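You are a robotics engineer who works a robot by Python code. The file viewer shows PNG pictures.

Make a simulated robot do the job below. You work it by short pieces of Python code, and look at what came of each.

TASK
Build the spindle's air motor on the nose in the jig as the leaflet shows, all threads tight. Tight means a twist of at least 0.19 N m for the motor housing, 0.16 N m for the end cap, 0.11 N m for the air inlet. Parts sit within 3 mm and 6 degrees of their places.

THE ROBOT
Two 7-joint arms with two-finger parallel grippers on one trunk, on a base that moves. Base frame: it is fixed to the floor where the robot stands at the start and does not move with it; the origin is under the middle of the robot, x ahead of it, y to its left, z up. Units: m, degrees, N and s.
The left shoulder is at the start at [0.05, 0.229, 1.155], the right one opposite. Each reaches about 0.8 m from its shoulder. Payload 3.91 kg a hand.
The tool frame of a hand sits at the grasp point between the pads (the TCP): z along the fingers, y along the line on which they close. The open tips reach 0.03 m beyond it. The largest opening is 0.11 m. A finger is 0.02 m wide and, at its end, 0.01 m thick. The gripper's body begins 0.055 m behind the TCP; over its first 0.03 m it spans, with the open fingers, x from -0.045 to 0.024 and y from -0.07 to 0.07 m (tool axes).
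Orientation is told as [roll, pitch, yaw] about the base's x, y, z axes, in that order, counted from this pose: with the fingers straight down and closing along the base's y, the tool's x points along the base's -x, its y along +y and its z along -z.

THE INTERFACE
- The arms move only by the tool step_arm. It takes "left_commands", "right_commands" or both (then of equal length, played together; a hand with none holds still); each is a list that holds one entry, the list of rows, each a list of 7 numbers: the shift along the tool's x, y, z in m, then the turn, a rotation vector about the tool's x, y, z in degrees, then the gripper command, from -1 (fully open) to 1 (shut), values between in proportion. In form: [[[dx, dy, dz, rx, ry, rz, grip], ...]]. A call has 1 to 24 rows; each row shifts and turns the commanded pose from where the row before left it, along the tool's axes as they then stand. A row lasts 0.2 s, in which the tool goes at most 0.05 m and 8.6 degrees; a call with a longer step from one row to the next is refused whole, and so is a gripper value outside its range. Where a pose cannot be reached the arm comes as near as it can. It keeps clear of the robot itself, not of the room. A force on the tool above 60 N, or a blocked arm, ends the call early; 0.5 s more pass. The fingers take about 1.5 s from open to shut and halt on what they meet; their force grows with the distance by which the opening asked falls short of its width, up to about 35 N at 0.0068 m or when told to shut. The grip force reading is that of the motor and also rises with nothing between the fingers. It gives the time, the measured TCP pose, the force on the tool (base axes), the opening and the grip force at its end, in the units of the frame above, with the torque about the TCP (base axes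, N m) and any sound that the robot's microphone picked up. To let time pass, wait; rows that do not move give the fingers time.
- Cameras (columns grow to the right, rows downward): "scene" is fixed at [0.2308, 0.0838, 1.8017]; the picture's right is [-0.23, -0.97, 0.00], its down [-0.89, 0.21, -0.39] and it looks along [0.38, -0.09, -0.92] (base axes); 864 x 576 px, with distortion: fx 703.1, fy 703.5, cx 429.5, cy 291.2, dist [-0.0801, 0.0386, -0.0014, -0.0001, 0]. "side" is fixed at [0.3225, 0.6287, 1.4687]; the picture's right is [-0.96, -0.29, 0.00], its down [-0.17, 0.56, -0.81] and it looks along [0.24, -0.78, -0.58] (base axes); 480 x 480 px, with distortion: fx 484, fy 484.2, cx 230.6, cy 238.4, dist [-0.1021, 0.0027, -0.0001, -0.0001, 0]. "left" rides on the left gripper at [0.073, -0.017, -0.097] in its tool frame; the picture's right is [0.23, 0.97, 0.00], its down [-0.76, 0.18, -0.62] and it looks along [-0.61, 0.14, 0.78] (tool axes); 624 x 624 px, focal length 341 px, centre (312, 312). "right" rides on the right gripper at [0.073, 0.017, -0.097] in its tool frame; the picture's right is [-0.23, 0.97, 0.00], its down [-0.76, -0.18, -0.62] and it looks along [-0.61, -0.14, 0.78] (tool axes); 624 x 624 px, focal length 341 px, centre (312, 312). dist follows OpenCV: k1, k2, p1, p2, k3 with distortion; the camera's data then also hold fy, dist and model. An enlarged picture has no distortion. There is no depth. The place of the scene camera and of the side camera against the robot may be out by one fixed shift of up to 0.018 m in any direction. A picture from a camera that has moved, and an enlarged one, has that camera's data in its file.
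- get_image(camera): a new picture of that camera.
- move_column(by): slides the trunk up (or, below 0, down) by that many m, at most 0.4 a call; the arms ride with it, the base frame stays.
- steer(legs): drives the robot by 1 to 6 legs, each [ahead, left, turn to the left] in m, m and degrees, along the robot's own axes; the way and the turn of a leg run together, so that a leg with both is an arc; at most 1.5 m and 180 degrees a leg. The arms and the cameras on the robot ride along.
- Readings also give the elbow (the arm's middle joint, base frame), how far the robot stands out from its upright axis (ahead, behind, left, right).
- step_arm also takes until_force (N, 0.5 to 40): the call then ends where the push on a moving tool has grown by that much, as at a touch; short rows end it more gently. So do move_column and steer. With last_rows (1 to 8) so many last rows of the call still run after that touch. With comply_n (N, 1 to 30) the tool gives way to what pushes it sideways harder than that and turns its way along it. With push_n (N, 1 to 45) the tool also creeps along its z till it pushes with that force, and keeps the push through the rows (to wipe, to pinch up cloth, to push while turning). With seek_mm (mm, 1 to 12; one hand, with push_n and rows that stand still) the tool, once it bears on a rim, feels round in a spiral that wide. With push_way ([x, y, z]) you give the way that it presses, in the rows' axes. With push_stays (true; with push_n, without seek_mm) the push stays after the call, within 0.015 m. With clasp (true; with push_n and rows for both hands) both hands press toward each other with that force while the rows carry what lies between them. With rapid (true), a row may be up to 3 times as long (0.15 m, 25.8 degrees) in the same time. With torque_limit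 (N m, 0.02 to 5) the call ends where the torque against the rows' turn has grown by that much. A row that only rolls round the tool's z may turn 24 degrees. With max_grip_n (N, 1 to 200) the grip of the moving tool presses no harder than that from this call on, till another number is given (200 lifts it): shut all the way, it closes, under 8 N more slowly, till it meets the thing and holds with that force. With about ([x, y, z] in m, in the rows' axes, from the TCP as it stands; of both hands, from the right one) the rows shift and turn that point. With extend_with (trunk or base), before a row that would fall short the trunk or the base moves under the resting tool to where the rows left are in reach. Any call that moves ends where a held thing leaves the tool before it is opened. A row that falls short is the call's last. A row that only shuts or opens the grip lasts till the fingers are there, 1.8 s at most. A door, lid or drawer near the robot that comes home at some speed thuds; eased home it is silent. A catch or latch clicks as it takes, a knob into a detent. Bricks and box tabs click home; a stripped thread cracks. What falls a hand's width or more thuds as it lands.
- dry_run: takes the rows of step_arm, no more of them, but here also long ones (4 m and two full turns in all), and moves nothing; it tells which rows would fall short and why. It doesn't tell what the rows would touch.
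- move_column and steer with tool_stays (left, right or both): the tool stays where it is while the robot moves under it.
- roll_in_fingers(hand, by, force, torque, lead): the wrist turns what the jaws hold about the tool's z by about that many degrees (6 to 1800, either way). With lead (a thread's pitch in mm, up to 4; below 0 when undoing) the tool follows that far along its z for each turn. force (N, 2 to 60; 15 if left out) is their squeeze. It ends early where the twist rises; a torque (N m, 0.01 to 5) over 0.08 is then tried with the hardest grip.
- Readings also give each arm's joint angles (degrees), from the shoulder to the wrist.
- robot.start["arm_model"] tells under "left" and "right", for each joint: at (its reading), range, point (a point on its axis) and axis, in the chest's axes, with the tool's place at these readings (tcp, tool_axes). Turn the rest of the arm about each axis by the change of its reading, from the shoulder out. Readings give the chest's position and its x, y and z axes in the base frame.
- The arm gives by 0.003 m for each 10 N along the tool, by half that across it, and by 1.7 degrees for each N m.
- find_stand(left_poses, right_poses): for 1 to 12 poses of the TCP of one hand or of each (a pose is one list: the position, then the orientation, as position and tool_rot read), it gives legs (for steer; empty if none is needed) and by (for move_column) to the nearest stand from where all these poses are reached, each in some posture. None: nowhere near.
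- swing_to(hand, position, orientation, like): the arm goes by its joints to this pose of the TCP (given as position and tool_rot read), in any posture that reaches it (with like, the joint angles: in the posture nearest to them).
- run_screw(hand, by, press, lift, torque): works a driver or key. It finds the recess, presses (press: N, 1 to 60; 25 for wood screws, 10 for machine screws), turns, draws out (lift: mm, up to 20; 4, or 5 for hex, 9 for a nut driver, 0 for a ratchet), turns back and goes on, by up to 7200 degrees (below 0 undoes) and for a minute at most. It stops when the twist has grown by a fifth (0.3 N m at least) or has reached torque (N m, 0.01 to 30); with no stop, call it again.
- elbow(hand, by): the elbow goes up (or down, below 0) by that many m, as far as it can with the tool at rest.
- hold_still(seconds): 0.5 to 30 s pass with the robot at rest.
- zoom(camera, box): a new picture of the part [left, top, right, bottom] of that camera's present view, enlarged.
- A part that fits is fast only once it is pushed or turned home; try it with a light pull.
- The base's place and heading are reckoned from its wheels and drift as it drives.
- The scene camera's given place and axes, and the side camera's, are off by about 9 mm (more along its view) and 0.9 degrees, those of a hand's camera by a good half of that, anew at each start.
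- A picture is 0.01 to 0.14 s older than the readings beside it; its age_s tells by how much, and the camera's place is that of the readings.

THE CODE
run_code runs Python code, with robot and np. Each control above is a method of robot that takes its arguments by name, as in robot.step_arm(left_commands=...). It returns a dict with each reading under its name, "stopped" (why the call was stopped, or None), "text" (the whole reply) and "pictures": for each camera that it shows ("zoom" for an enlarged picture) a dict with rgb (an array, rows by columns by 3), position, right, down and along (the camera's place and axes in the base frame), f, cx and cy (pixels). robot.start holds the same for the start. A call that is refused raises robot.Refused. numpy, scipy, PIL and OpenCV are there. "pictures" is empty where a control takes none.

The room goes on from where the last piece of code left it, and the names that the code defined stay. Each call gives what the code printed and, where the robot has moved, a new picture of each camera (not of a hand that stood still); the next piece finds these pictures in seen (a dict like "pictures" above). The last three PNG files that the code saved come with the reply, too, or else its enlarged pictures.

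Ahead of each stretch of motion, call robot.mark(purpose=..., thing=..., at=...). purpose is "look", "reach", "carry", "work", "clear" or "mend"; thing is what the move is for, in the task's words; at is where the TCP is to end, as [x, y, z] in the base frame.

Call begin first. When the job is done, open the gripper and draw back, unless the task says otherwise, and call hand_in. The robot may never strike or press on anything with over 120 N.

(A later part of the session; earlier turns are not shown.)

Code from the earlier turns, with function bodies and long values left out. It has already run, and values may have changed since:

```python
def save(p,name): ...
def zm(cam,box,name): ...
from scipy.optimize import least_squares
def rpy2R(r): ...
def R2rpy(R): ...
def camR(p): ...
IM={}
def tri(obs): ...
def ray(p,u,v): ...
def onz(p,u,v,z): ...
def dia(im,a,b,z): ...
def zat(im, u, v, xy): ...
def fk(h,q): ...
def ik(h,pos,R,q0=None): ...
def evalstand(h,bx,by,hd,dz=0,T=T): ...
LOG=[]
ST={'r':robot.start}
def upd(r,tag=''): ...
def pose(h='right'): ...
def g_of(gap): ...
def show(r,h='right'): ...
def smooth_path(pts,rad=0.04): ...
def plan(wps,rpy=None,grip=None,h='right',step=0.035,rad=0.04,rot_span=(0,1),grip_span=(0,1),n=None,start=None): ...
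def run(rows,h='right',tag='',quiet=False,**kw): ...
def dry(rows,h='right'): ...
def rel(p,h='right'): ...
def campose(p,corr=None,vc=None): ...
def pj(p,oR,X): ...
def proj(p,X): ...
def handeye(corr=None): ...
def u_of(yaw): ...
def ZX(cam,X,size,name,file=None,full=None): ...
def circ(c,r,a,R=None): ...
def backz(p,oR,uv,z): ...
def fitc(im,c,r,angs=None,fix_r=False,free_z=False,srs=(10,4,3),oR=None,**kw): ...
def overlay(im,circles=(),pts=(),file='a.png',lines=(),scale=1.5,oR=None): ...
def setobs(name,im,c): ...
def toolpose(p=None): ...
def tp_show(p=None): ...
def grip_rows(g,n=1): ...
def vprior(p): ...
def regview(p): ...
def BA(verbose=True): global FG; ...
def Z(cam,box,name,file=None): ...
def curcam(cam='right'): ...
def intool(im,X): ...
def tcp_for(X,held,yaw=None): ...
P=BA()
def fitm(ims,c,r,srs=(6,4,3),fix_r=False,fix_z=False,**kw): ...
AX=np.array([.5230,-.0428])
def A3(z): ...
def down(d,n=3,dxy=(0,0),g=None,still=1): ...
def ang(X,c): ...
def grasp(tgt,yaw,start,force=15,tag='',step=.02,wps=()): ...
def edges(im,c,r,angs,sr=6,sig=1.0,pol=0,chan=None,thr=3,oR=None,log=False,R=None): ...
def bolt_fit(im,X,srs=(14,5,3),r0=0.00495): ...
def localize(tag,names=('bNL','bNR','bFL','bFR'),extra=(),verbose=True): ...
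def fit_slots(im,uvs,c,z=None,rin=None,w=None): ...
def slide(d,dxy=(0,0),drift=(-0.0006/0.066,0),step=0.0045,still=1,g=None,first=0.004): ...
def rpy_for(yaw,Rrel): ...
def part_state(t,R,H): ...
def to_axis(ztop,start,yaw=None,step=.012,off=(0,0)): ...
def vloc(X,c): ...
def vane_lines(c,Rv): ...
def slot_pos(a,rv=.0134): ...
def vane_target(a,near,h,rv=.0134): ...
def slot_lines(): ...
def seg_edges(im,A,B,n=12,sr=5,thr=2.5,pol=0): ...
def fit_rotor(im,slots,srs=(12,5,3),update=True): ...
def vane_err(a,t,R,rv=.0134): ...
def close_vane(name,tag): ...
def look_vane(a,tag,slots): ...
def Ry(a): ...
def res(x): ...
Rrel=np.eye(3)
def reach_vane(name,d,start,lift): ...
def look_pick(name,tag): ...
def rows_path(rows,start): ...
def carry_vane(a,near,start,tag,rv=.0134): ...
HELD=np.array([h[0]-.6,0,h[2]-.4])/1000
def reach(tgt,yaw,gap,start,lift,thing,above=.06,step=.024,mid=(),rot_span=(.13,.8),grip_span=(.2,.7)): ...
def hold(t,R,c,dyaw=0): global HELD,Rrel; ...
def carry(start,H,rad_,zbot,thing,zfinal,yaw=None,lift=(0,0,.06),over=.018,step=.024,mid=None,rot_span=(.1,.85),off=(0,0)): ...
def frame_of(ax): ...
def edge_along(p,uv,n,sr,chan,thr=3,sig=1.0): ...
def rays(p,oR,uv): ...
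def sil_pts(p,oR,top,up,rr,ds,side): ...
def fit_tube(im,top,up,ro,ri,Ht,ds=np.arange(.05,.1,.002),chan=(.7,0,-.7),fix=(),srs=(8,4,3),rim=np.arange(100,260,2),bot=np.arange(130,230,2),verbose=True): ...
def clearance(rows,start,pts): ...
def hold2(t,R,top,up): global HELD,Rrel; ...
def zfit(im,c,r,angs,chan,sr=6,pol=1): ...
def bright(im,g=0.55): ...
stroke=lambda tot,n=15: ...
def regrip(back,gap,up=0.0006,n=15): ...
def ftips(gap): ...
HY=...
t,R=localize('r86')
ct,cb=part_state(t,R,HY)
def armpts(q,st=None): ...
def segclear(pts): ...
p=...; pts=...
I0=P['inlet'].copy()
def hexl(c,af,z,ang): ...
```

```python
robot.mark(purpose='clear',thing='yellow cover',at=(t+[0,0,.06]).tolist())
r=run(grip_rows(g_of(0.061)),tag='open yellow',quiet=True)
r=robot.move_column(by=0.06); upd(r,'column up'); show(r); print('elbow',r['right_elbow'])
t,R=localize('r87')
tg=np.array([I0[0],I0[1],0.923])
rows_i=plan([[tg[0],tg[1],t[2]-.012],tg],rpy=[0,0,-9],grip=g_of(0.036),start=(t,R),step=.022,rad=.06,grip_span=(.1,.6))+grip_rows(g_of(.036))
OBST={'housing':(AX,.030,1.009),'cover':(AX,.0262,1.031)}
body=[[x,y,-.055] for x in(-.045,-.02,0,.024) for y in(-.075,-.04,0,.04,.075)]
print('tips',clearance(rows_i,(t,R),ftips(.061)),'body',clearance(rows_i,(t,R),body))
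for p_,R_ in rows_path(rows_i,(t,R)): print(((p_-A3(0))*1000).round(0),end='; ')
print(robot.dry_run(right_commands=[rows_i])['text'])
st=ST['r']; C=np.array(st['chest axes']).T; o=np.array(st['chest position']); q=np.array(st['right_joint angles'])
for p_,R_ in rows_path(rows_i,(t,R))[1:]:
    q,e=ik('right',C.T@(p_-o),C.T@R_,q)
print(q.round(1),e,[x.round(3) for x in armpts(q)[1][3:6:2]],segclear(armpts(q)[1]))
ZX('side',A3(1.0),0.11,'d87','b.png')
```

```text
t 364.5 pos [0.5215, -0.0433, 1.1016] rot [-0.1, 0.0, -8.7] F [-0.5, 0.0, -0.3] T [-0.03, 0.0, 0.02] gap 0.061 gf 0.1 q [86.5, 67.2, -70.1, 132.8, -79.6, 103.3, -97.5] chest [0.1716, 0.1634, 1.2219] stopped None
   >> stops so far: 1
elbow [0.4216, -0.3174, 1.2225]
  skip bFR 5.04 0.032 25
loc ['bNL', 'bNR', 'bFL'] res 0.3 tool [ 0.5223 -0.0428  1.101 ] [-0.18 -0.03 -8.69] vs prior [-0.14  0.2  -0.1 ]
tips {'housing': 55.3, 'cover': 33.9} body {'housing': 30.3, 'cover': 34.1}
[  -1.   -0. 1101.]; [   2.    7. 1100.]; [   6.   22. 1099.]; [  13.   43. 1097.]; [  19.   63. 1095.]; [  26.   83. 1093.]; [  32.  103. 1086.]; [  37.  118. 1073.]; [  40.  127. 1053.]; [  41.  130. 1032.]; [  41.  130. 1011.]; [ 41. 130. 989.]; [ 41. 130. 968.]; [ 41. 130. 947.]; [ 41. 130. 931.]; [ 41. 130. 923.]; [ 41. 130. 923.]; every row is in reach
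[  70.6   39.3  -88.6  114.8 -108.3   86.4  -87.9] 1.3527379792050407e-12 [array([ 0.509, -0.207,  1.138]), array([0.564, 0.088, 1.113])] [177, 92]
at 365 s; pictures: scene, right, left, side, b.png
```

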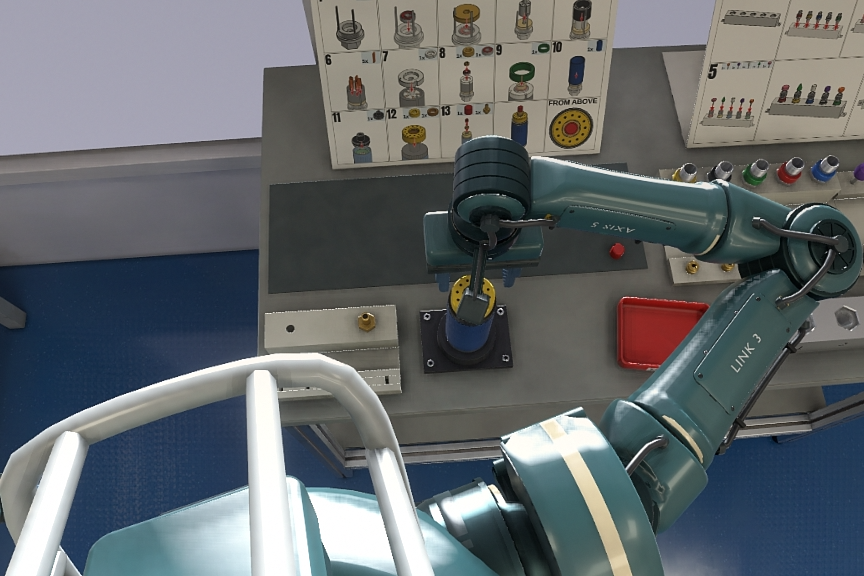

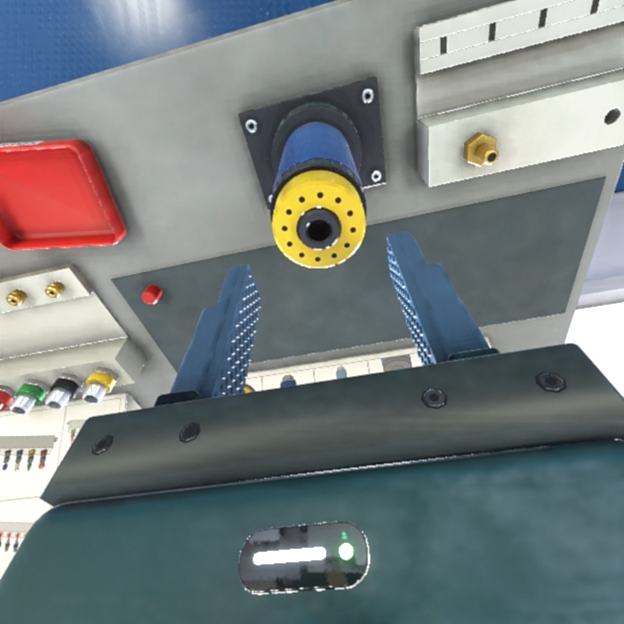

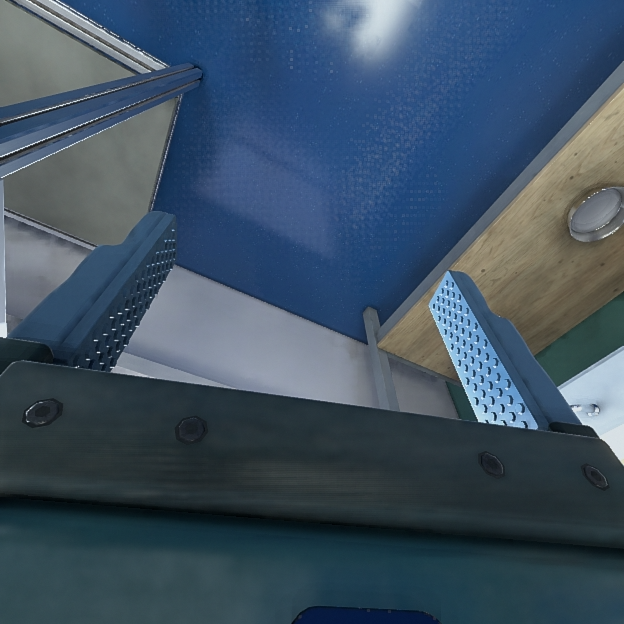

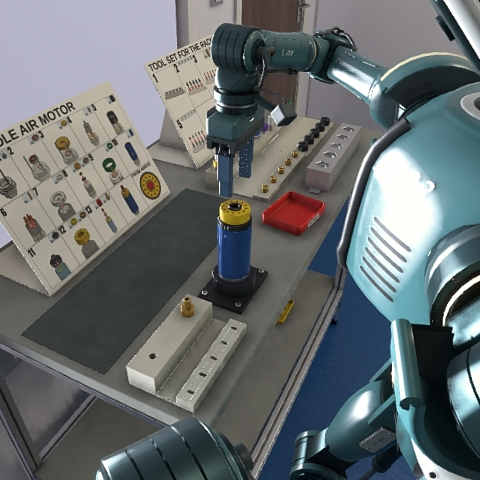

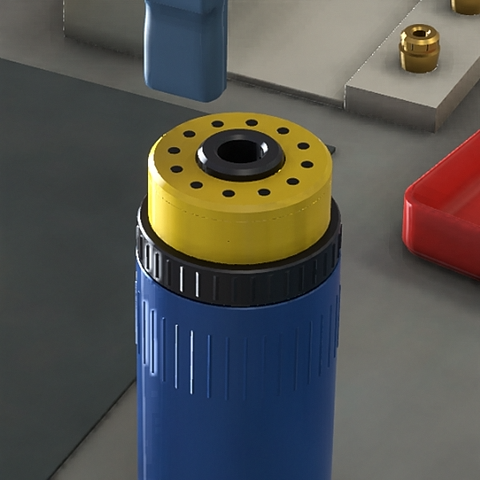

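```python
robot.mark(purpose='reach',thing='air inlet',at=tg.tolist())
r=run(rows_i,tag='at inlet'); print('elbow',r['right_elbow'],segclear(armpts(r['right_joint angles'])[1]))
ZX('right',I0-[0,0,.012],0.06,'r88_i'); tp_show()
c=fitc('r88_i',I0,0.0034,log=True,pol=1,srs=(25,5,3)); print(c,intool('r88_i',c[0]))
overlay('r88_i',[(c[0],c[1])],[],file='a.png',lines=[hexl(c[0],.022,.890,-9),hexl(c[0],.022,.902,-9)],scale=1.5)
ZX('side',I0+[0,-.05,.06],0.3,'d88','b.png')
```

```text
t 368.1 pos [0.5631, 0.0873, 0.9232] rot [0.0, 0.0, -9.1] F [0.2, -0.2, 0.0] T [0.03, -0.02, -0.01] gap 0.0362 gf 0.1 q [70.6, 39.3, -88.2, 115.1, -108.1, 86.9, -87.6] chest [0.1726, 0.1636, 1.2196] stopped None
   >> right joints allow a turn about the tool's z of: [270.0, -80.0]
   >> stops so far: 1
elbow [0.5083, -0.2078, 1.1364] [176, 92]
camtool [0.5637 0.0877 0.9233] [-0.04 -0.04 -9.08]
(array([0.5643, 0.0871, 0.9214]), np.float64(0.0035239593207749263), 0.021, 120) [-0.65 -0.52  1.9 ]
at 368 s; pictures: scene, right, side, a.png, b.png
```

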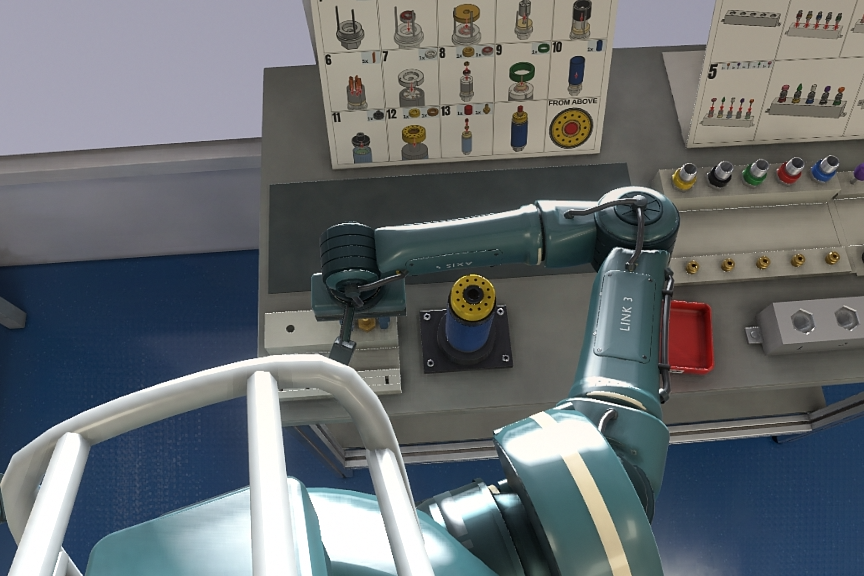

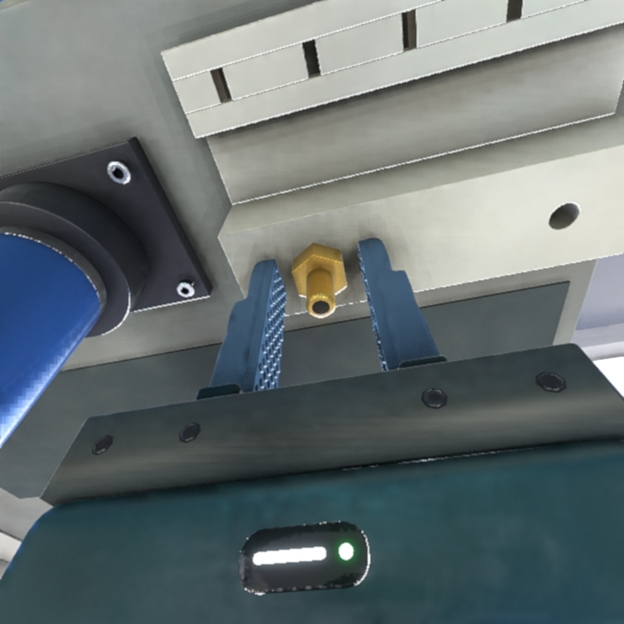

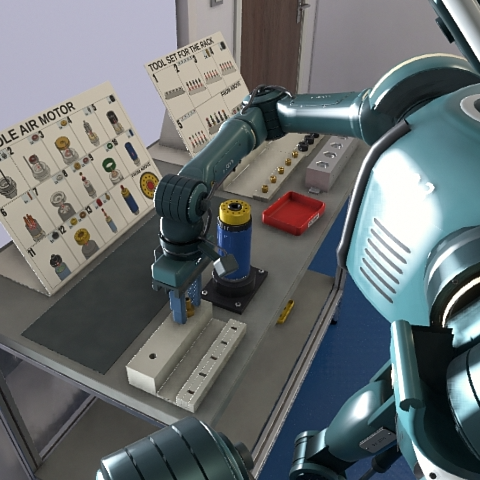

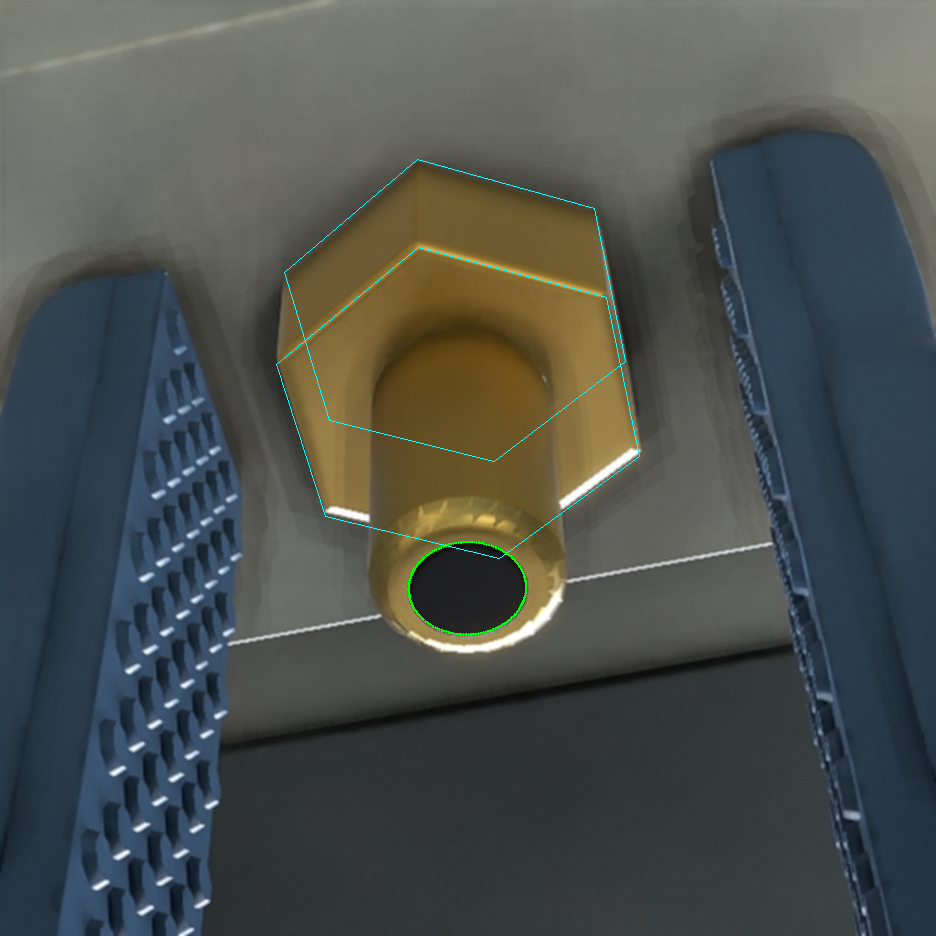

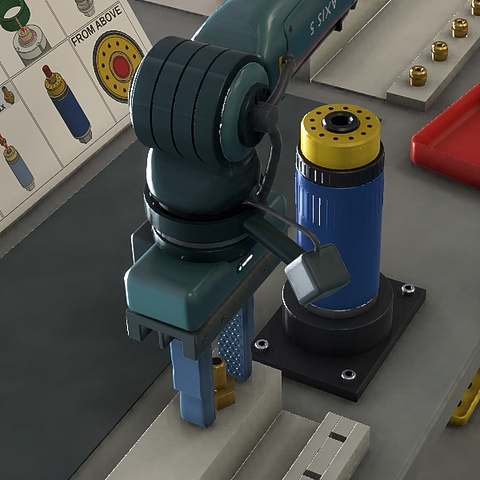

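```python
Rc=pose()[1]
rows=[[*map(float,Rc.T@np.array([0.0004,-0.0004,0])),0,0,0,g_of(0.030)]]+grip_rows(1)
r=run(rows,tag='grip inlet',max_grip_n=15)
ZX('right',I0-[0,0,.012],0.06,'r89_i'); t,R=toolpose(); print(t,R2rpy(R))
c=fitc('r89_i',I0,0.00352,log=True,pol=1,srs=(25,5,3),fix_r=True); print(c,intool('r89_i',c[0]))
c2=fitc('r89_i',c[0],0.00352,log=True,pol=1,free_z=True); print(c2,intool('r89_i',c2[0]))
overlay('r89_i',[(c[0],c[1])],[],file='a.png',lines=[hexl(c[0],.022,.890,-9),hexl(c[0],.022,.902,-9)],scale=1.5)
```

```text
t 369.5 pos [0.5652, 0.0866, 0.9234] rot [0.1, 0.0, -9.1] F [0.5, 0.3, 1.4] T [-0.01, 0.02, -0.02] gap 0.0213 gf 13.2 q [70.6, 39.5, -88.2, 115.0, -108.1, 86.8, -87.8] chest [0.1726, 0.1636, 1.2196] stopped None
   >> right joints allow a turn about the tool's z of: [270.0, -80.0]
   >> stops so far: 1
[0.5651 0.0861 0.9234] [ 0.0214 -0.03   -9.1424]
(array([0.5648, 0.086 , 0.9214]), 0.00352, 0.022, 120) [ 0.27 -0.1   2.04]
(array([0.5646, 0.0861, 0.9216]), 0.00352, 0.022, 120) [ 0.45 -0.07  1.79]
at 370 s; pictures: scene, right, side, a.png
```

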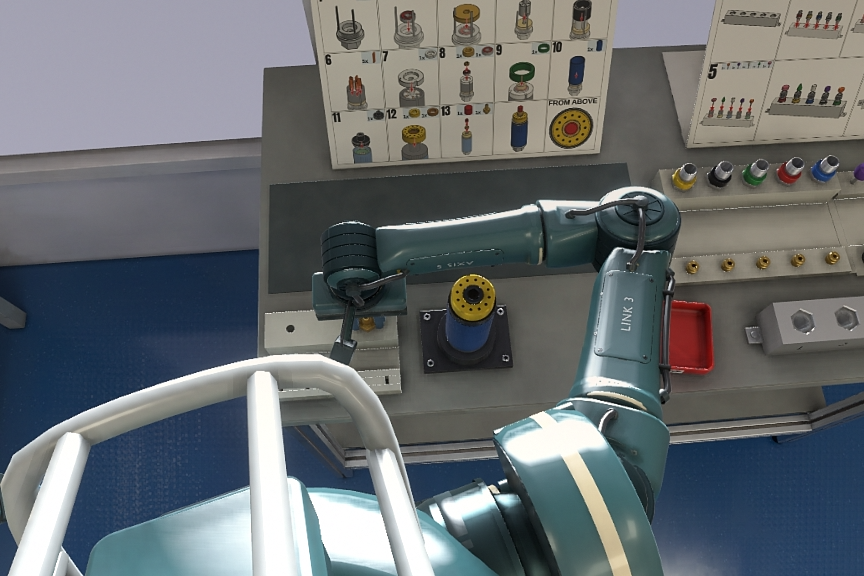

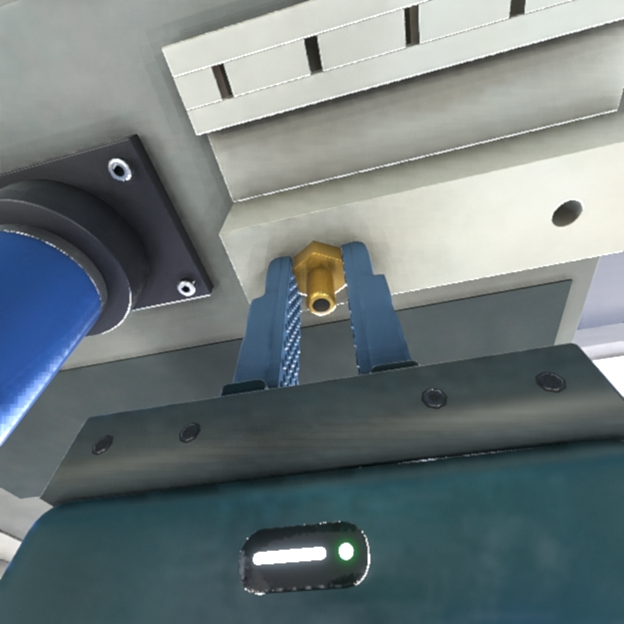

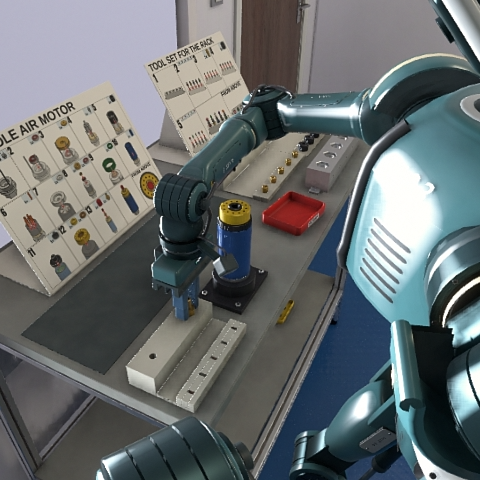

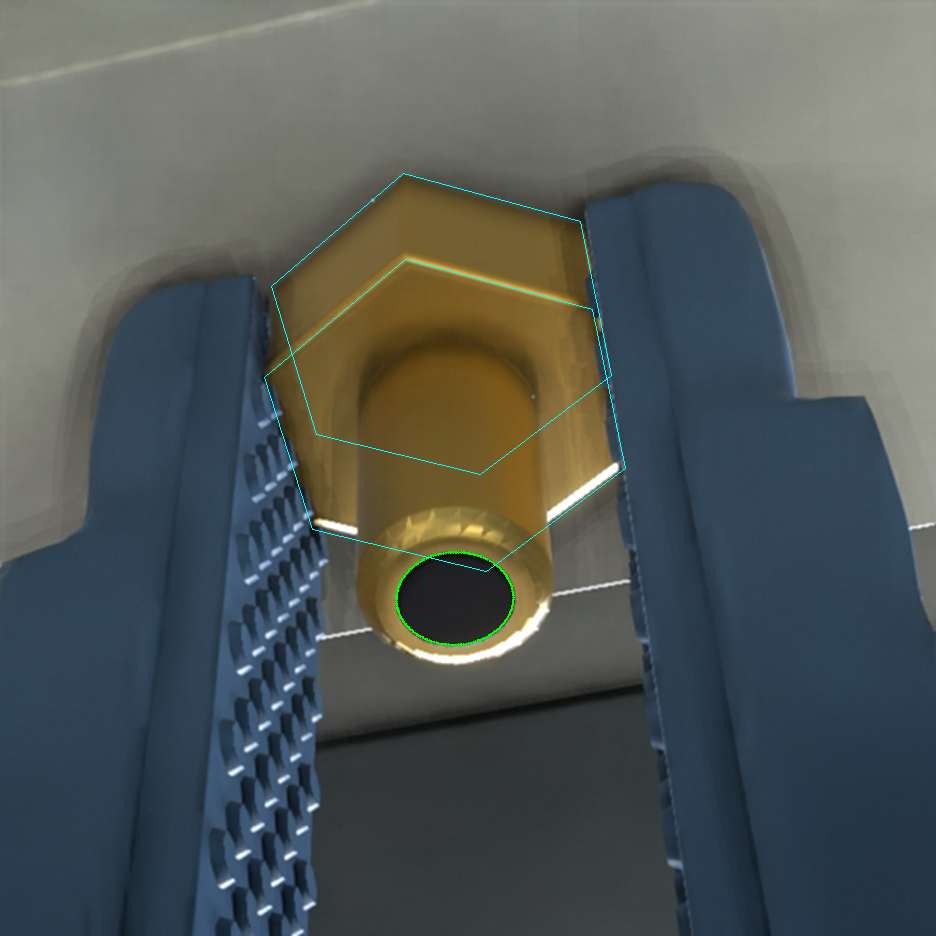

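```python
hold(t,R,c[0]); HI=0.0314+0.018
rp=rpy_for(45,Rrel); tgt=A3(1.037+HI)-rpy2R(rp)@HELD; print(tgt)
rows=plan([[t[0],t[1],tgt[2]+.016],tgt+[0,0,.016],tgt],rpy=rp,start=(t,R),step=.02,rad=.05,rot_span=(.33,.88)); rows=(rows+grip_rows(1))[:24]
pts=[HELD+np.array([.007*np.cos(a),.007*np.sin(a),HI]) for a in np.arange(0,6.28,.8)]
camb=[[x,y,z] for x in(.06,.11) for y in(-.01,.04) for z in(-.08,)]
cl=[clearance(rows,(t,R),x) for x in(pts,ftips(.022),body,camb)]; print(len(rows),cl)
for p_,R_ in rows_path(rows,(t,R)): print(((p_-A3(0))*1000).round(0),round(R2rpy(R_)[2]),end='; ')
d=robot.dry_run(right_commands=[rows])['text']; print(d)
if 'every row' in d and cl[0]['cover']>4 and min(cl[2].values())>20 and min(cl[3].values())>20:
    robot.mark(purpose='carry',thing='air inlet',at=(tgt-[0,0,.021]).tolist())
    r=run(rows,tag='hover inlet'); print('elbow',r['right_elbow'])
    t,R=localize('r90'); ct,cb=part_state(t,R,HI)
    ZX('right',ct-[0,0,.03],0.07,'r90_i'); ZX('side',A3(1.05),0.09,'d90')
    c=fitc('r90_i',ct,0.00352,log=True,pol=1,srs=(12,5,3),fix_r=True); print(c,intool('r90_i',c[0]))
    overlay('r90_i',[(ct,.0035),(A3(1.0305),.0072,(255,0,0))],[],file='a.png',lines=[hexl(ct,.022,ct[2]-.0314,45),hexl(ct,.022,ct[2]-.0194,45)],scale=1.5)
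    overlay('d90',[(ct,.0035),(ct-[0,0,.0314+.012],.006,(255,255,0)),(A3(1.0305),.0072,(255,0,0))],[],file='b.png',lines=[hexl(ct,.022,ct[2]-.0314,45)],scale=2)
```

```text
held [ 0.2674 -0.1039  2.0359]
[ 0.5231 -0.0425  1.0884]
19 [{'housing': 28.0, 'cover': 6.0}, {'housing': 49.4, 'cover': 27.4}, {'housing': 29.0, 'cover': 32.8}, {'housing': 99.9, 'cover': 103.7}]
[ 42. 129. 923.] -9; [ 42. 129. 930.] -9; [ 42. 129. 944.] -9; [ 42. 129. 963.] -9; [ 42. 129. 982.] -9; [  42.  129. 1001.] -9; [  42.  129. 1020.] -9; [  42.  129. 1039.] -5; [  42.  129. 1057.] 2; [  41.  126. 1076.] 8; [  38.  117. 1092.] 14; [  33.  101. 1101.] 20; [  27.   84. 1104.] 26; [  21.   66. 1104.] 32; [  16.   48. 1104.] 38; [  10.   30. 1104.] 44; [   4.   12. 1102.] 45; [   0.    1. 1095.] 45; [   0.    0. 1088.] 45; [   0.    0. 1088.] 45; every row is in reach
t 373.6 pos [0.5228, -0.0431, 1.0899] rot [-0.1, 0.3, 45.0] F [0.6, 0.3, -0.2] T [0.01, 0.0, 0.02] gap 0.0213 gf 13.2 q [85.4, 67.4, -72.5, 133.3, -82.1, 101.1, -151.4] chest [0.172, 0.1637, 1.2269] stopped None
   >> right joints allow a turn about the tool's z of: [320.0, -20.0]
   >> stops so far: 1
elbow [0.4212, -0.3147, 1.2215]
  skip bFL 65.34 0.0 1
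loc ['bNL', 'bNR', 'bFR'] res 0.6 tool [ 0.5227 -0.0418  1.0896] [-0.04  0.32 45.06] vs prior [-0.58  0.82 -0.01]
  top [  -0.39    0.68 1087.61] bottom [  -0.56    0.43 1038.21] rpy [-0.07  0.35 45.06]
(array([ 0.5227, -0.0421,  1.0876]), 0.00352, 0.027, 120) [ 0.19 -0.1   2.04]
at 374 s; pictures: scene, right, side, a.png, b.png
```

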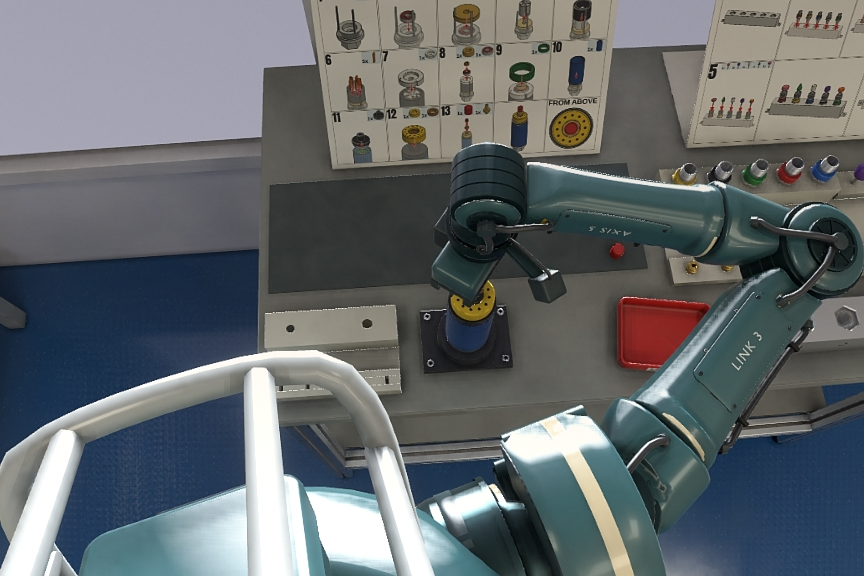

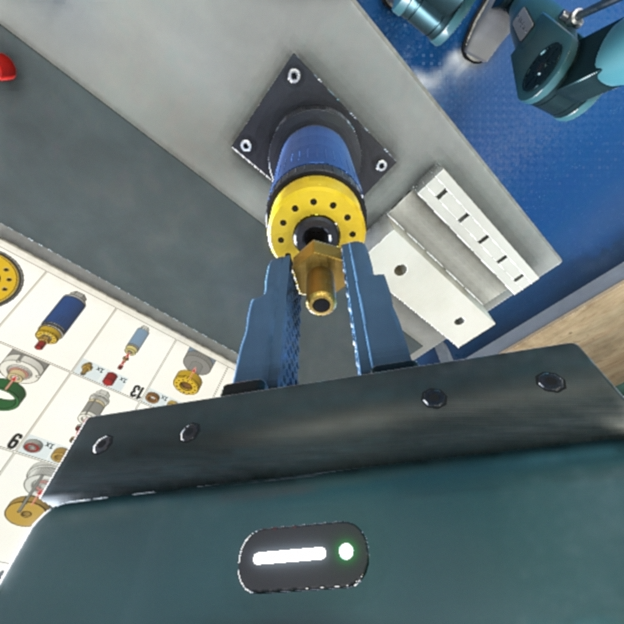

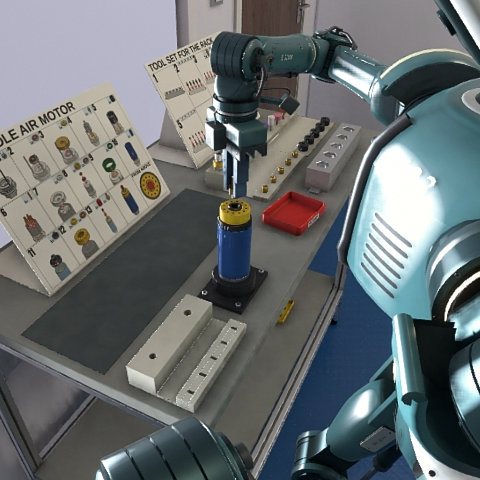

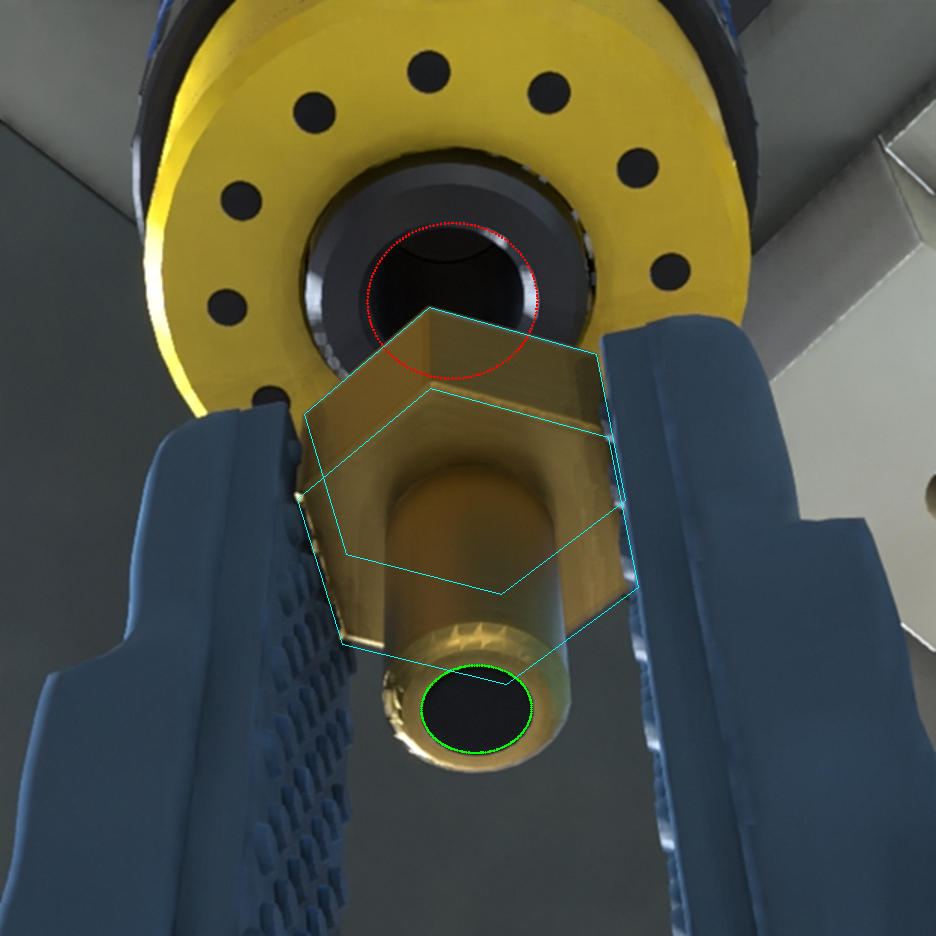

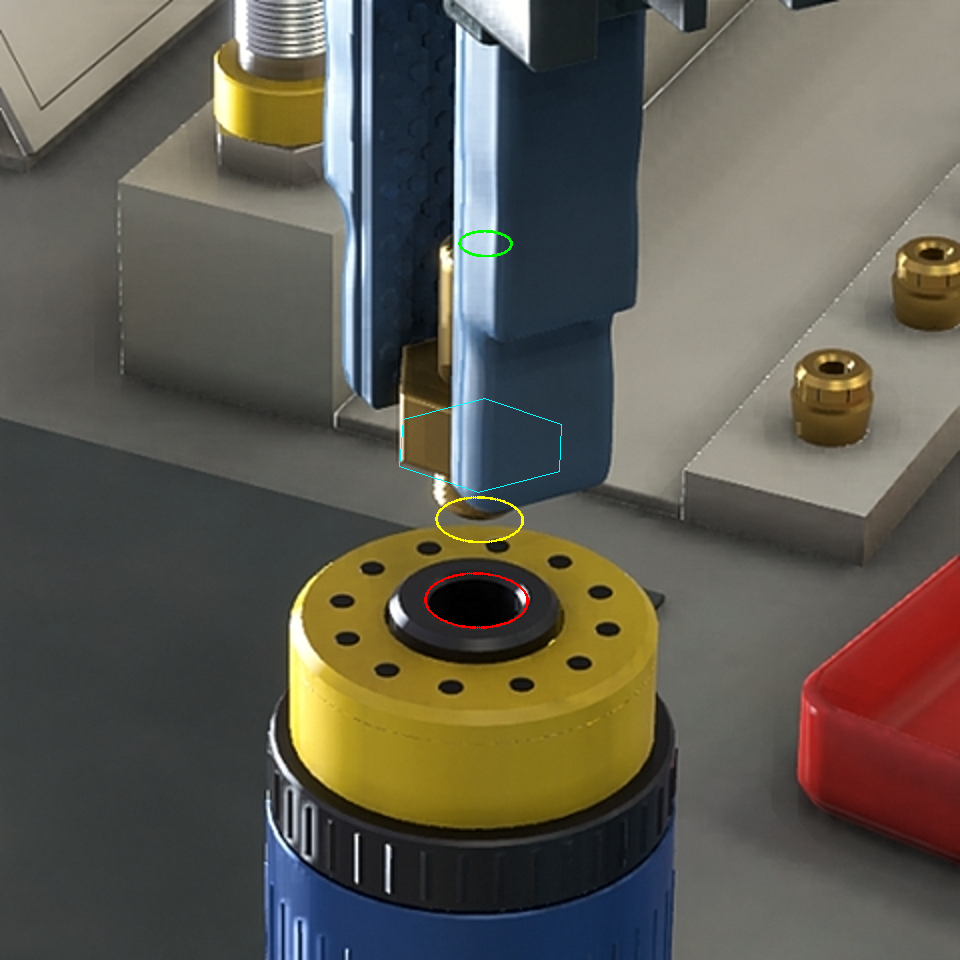

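```python
r=run(slide(0.0245,(0.0005,-0.0005),first=0.002,step=.0035),tag='inlet down',until_force=3)
t,R=localize('r91'); ct,cb=part_state(t,R,0.0314)
ZX('right',ct-[0,0,.025],0.07,'r91_i'); ZX('side',A3(1.04),0.09,'d91','b.png')
c=fitc('r91_i',ct,0.00352,log=True,pol=1,srs=(12,5,3),fix_r=True); print(c,intool('r91_i',c[0]))
overlay('r91_i',[(ct,.0035),(A3(1.0305),.0119,(255,0,0))],[],file='a.png',lines=[hexl(ct,.022,ct[2]-.0314,45),hexl(ct,.022,ct[2]-.0194,45)],scale=1.5)
```

```text
t 375.8 pos [0.5238, -0.0418, 1.0688] rot [-0.2, 0.2, 45.0] F [0.4, 0.7, 0.2] T [0.02, -0.01, -0.04] gap 0.0213 gf 12.6 q [82.5, 68.0, -74.0, 133.9, -85.8, 98.7, -152.0] chest [0.172, 0.1637, 1.2268] stopped stopped in row 9 (right hand): the force on the tool changed by as much as was asked; the commanded pose now lies on the row's line, as far along as the tool got
   >> right joints allow a turn about the tool's z of: [320.0, -20.0]
   >> stops so far: 1
   >> stopped in row 9 (right hand): the force on the tool changed by as much as was asked; the commanded pose now lies on the row's line, as far along as the tool got
  skip bFL 4.93 0.058 13
loc ['bNL', 'bNR', 'bFR'] res 0.4 tool [ 0.5235 -0.0423  1.0688] [-0.18  0.25 45.02] vs prior [-0.26 -0.49  0.15]
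  top [   0.4     0.22 1066.75] bottom [   0.37    0.03 1035.35] rpy [-0.2   0.28 45.02]
(array([ 0.5234, -0.0427,  1.0667]), 0.00352, 0.036, 120) [ 0.4  -0.19  2.04]
at 376 s; pictures: scene, right, side, b.png, a.png
```

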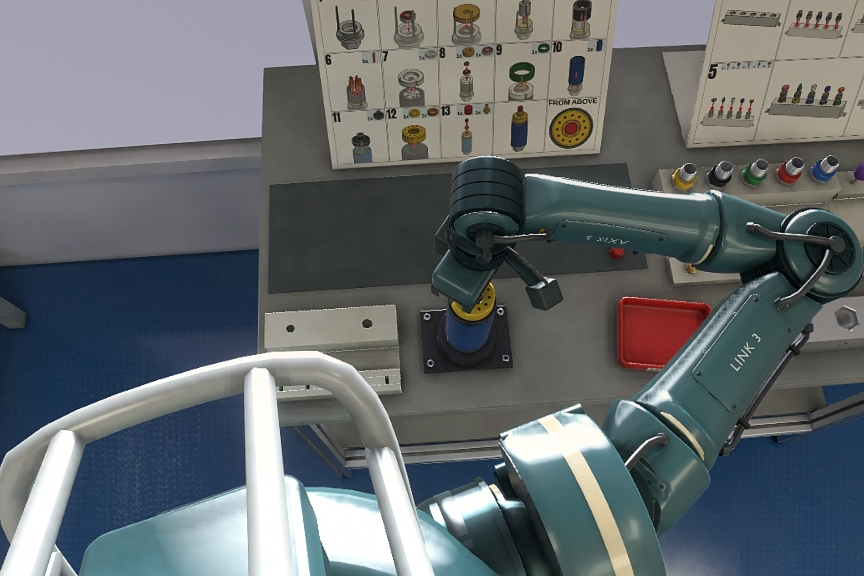

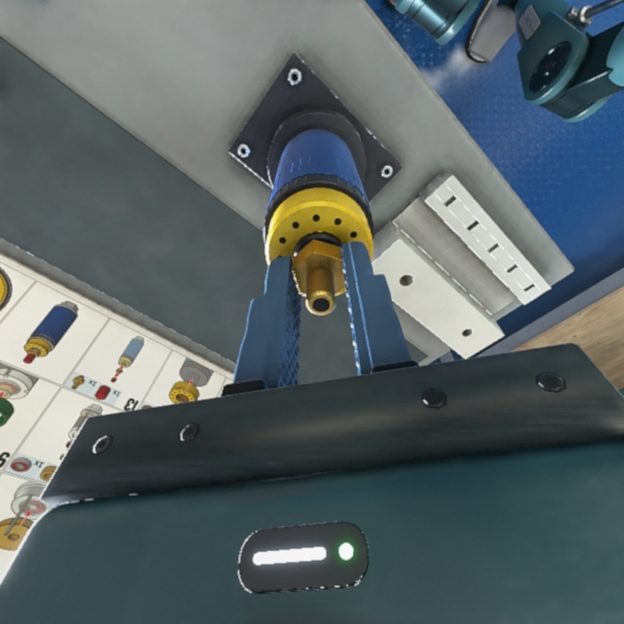

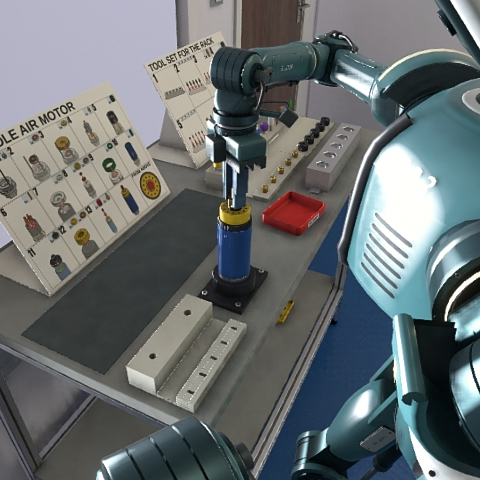

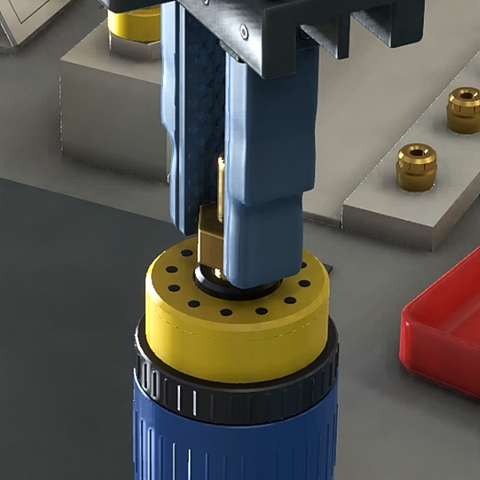

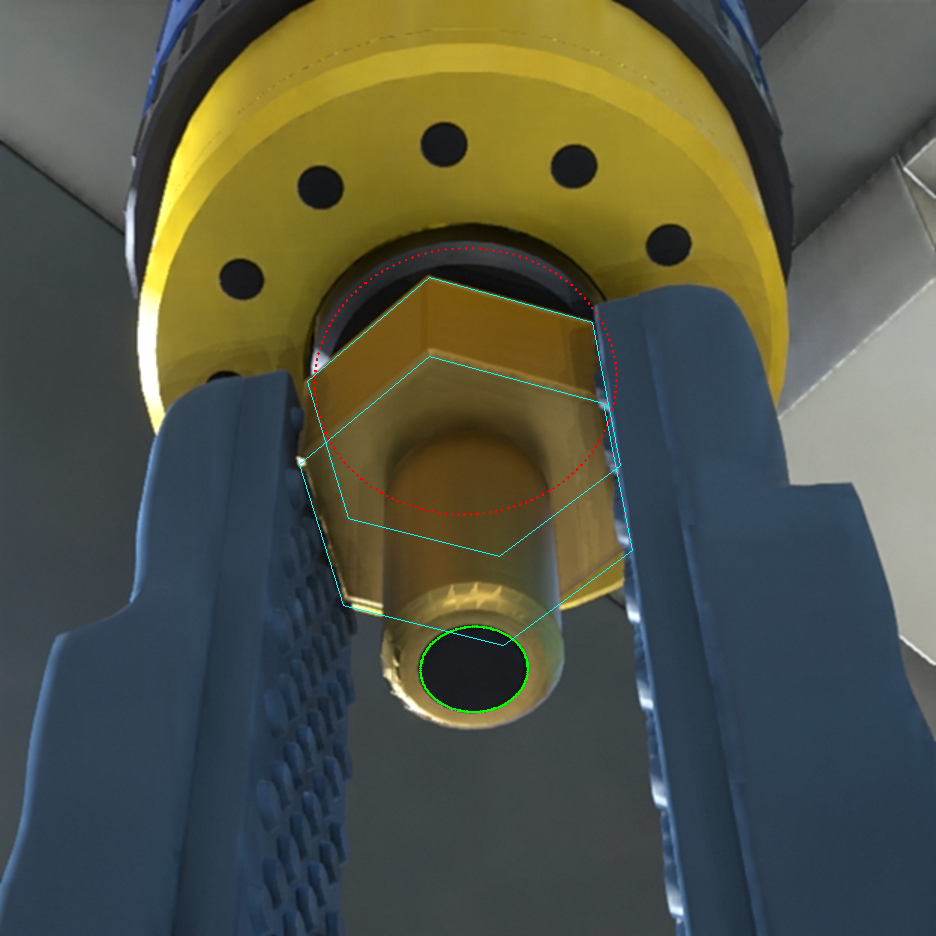

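```python
rows=stroke(300,17)+grip_rows(1)
d=robot.dry_run(right_commands=[rows])['text']; print(d)
if 'every row' in d:
    robot.mark(purpose='work',thing='air inlet',at=(t-[0,0,.0045]).tolist())
    r=run(rows,tag='inlet turn 1',push_n=3,torque_limit=0.10); print('elbow',r['right_elbow'])
    t,R=localize('r92'); ct,cb=part_state(t,R,0.0314)
    ZX('side',A3(1.04),0.09,'d92','b.png'); ZX('right',ct-[0,0,.025],0.07,'r92_i','a.png')
    c=fitc('r92_i',ct,0.00352,log=True,pol=1,srs=(12,5,3),free_z=True); print(c,intool('r92_i',c[0]))
```

```text
every row is in reach
t 379.6 pos [0.5223, -0.0418, 1.0689] rot [0.3, 0.1, 104.8] F [-3.1, 0.0, 2.3] T [-0.04, -0.01, 0.02] gap 0.0213 gf 13.5 q [77.3, 67.5, -68.7, 133.8, -86.5, 100.5, 148.2] chest [0.1716, 0.1638, 1.2269] stopped None
   >> right joints allow a turn about the tool's z of: [20.0, -320.0]
   >> stops so far: 1
elbow [0.4188, -0.3173, 1.2018]
  skip bNL 4.95 0.0 1
  skip bFL 5.08 0.037 25
loc ['bNR', 'bFR'] res 0.5 tool [ 0.5233 -0.0424  1.0684] [  0.35   0.13 104.86] vs prior [-0.4   0.18 -0.22]
  top [   0.5     0.2  1066.35] bottom [   0.35    0.07 1034.95] rpy [  0.33   0.16 104.86]
(array([ 0.5235, -0.0433,  1.0672]), 0.00352, 0.014, 120) [0.89 0.11 1.17]
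at 380 s; pictures: scene, right, side, b.png, a.png
```

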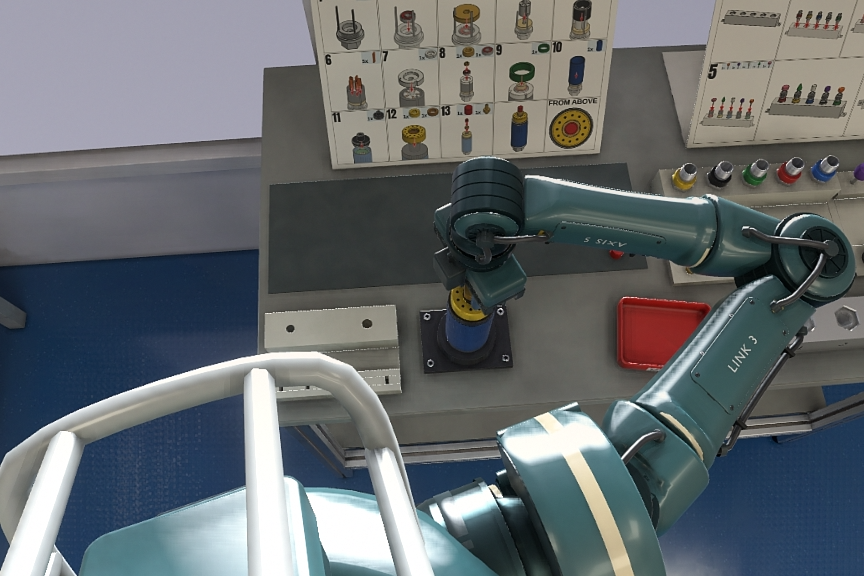

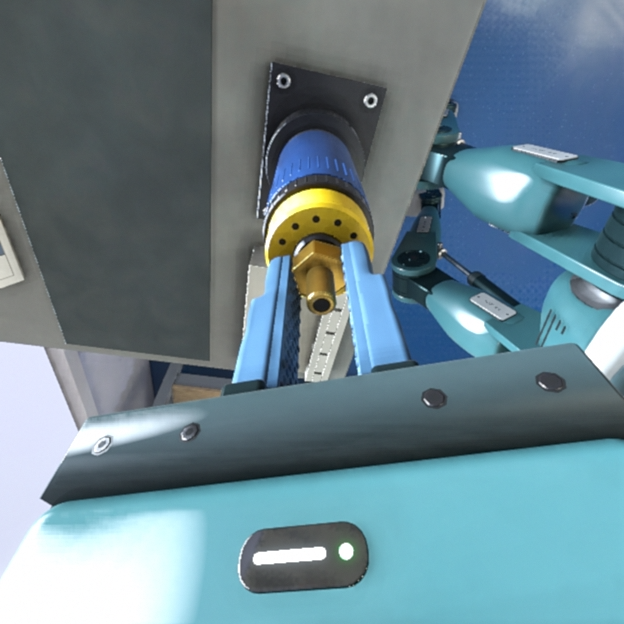

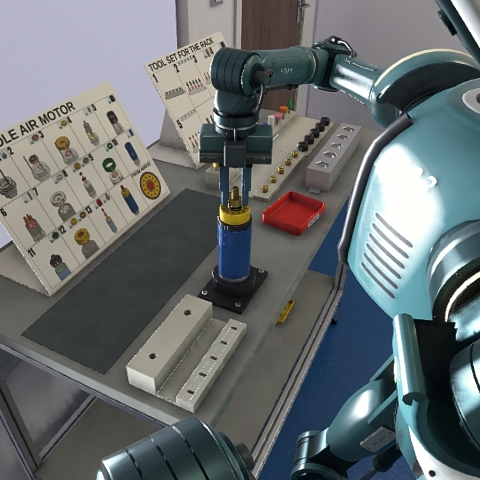

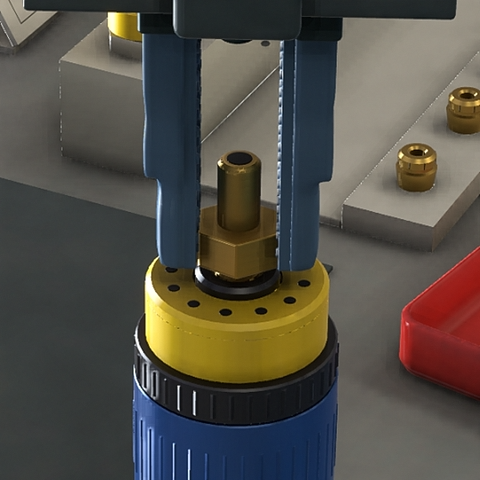

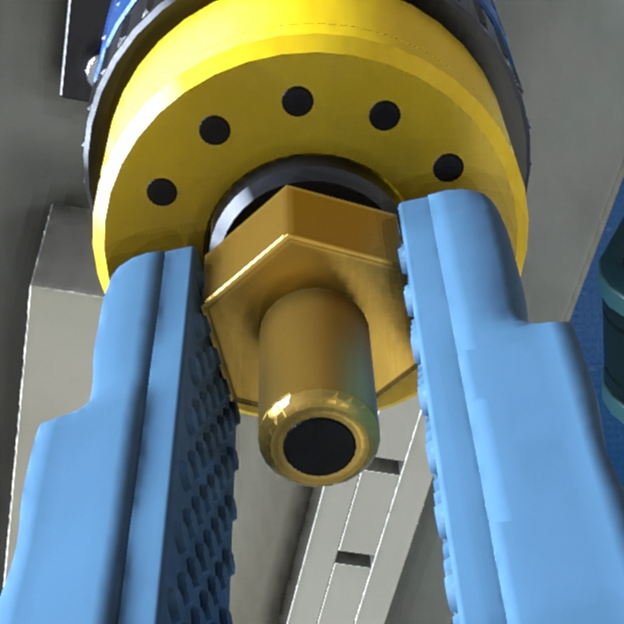

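```python
def ztop(im):
    c=A3(1.066)+[.0003,-.0002,0]; best=None
    for z in np.arange(1.060,1.069,.001):
        c[2]=z
        try:
            E=edges(im,c,.0035,np.arange(0,360,6),4,log=True,pol=1); p=IM[im]; oR=campose(p)
            s=least_squares(lambda x:(np.linalg.norm(backz(p,oR,E,x[0])[:,:2]-[x[1],c[1]],axis=1)-.0035)*1000,[z,c[0]],x_scale=.001,loss='cauchy',f_scale=.1)
            sc=(abs(s.fun)<.25).sum()
            if best is None or sc>best[0]: best=(int(sc),(s.x*1000).round(2))
        except Exception as e: pass
    return best
print('d92',ztop('d92'))
r=run(regrip(300,0.034,up=0.0005,n=14),tag='inlet regrip 1',max_grip_n=12)
r=run(stroke(300,17)+grip_rows(1),tag='inlet turn 2',push_n=3,torque_limit=0.10)
t,R=localize('r93'); ZX('side',A3(1.04),0.09,'d93','b.png'); print('d93',ztop('d93'))
ZX('right',A3(1.04),0.07,'r93_i','a.png')
```

```text
d92 (52, array([1066.09,  523.56]))
t 384.9 pos [0.523, -0.0424, 1.066] rot [-0.3, 0.2, 45.0] F [0.2, -0.3, 0.0] T [-0.02, 0.03, 0.0] gap 0.0217 gf 9.4 q [72.7, 66.7, -63.8, 133.9, -87.8, 102.4, -151.8] chest [0.1718, 0.1633, 1.2268] stopped None
   >> right joints allow a turn about the tool's z of: [320.0, -20.0]
   >> stops so far: 1
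t 388.9 pos [0.5228, -0.043, 1.0654] rot [0.4, 0.2, 104.7] F [-3.9, -0.2, 3.0] T [-0.04, 0.02, 0.01] gap 0.0217 gf 9.8 q [68.4, 65.8, -59.3, 133.8, -88.6, 104.2, 148.3] chest [0.1714, 0.1635, 1.2269] stopped None
   >> right joints allow a turn about the tool's z of: [20.0, -320.0]
   >> stops so far: 1
  skip bNL 3.47 0.012 11
  skip bFL 4.9 0.036 25
loc ['bNR', 'bFR'] res 0.7 tool [ 0.5233 -0.0425  1.0654] [  0.4    0.21 104.82] vs prior [-0.14  0.43  0.18]
d93 (48, array([1064.79,  523.63]))
at 389 s; pictures: scene, side, b.png, a.png
```

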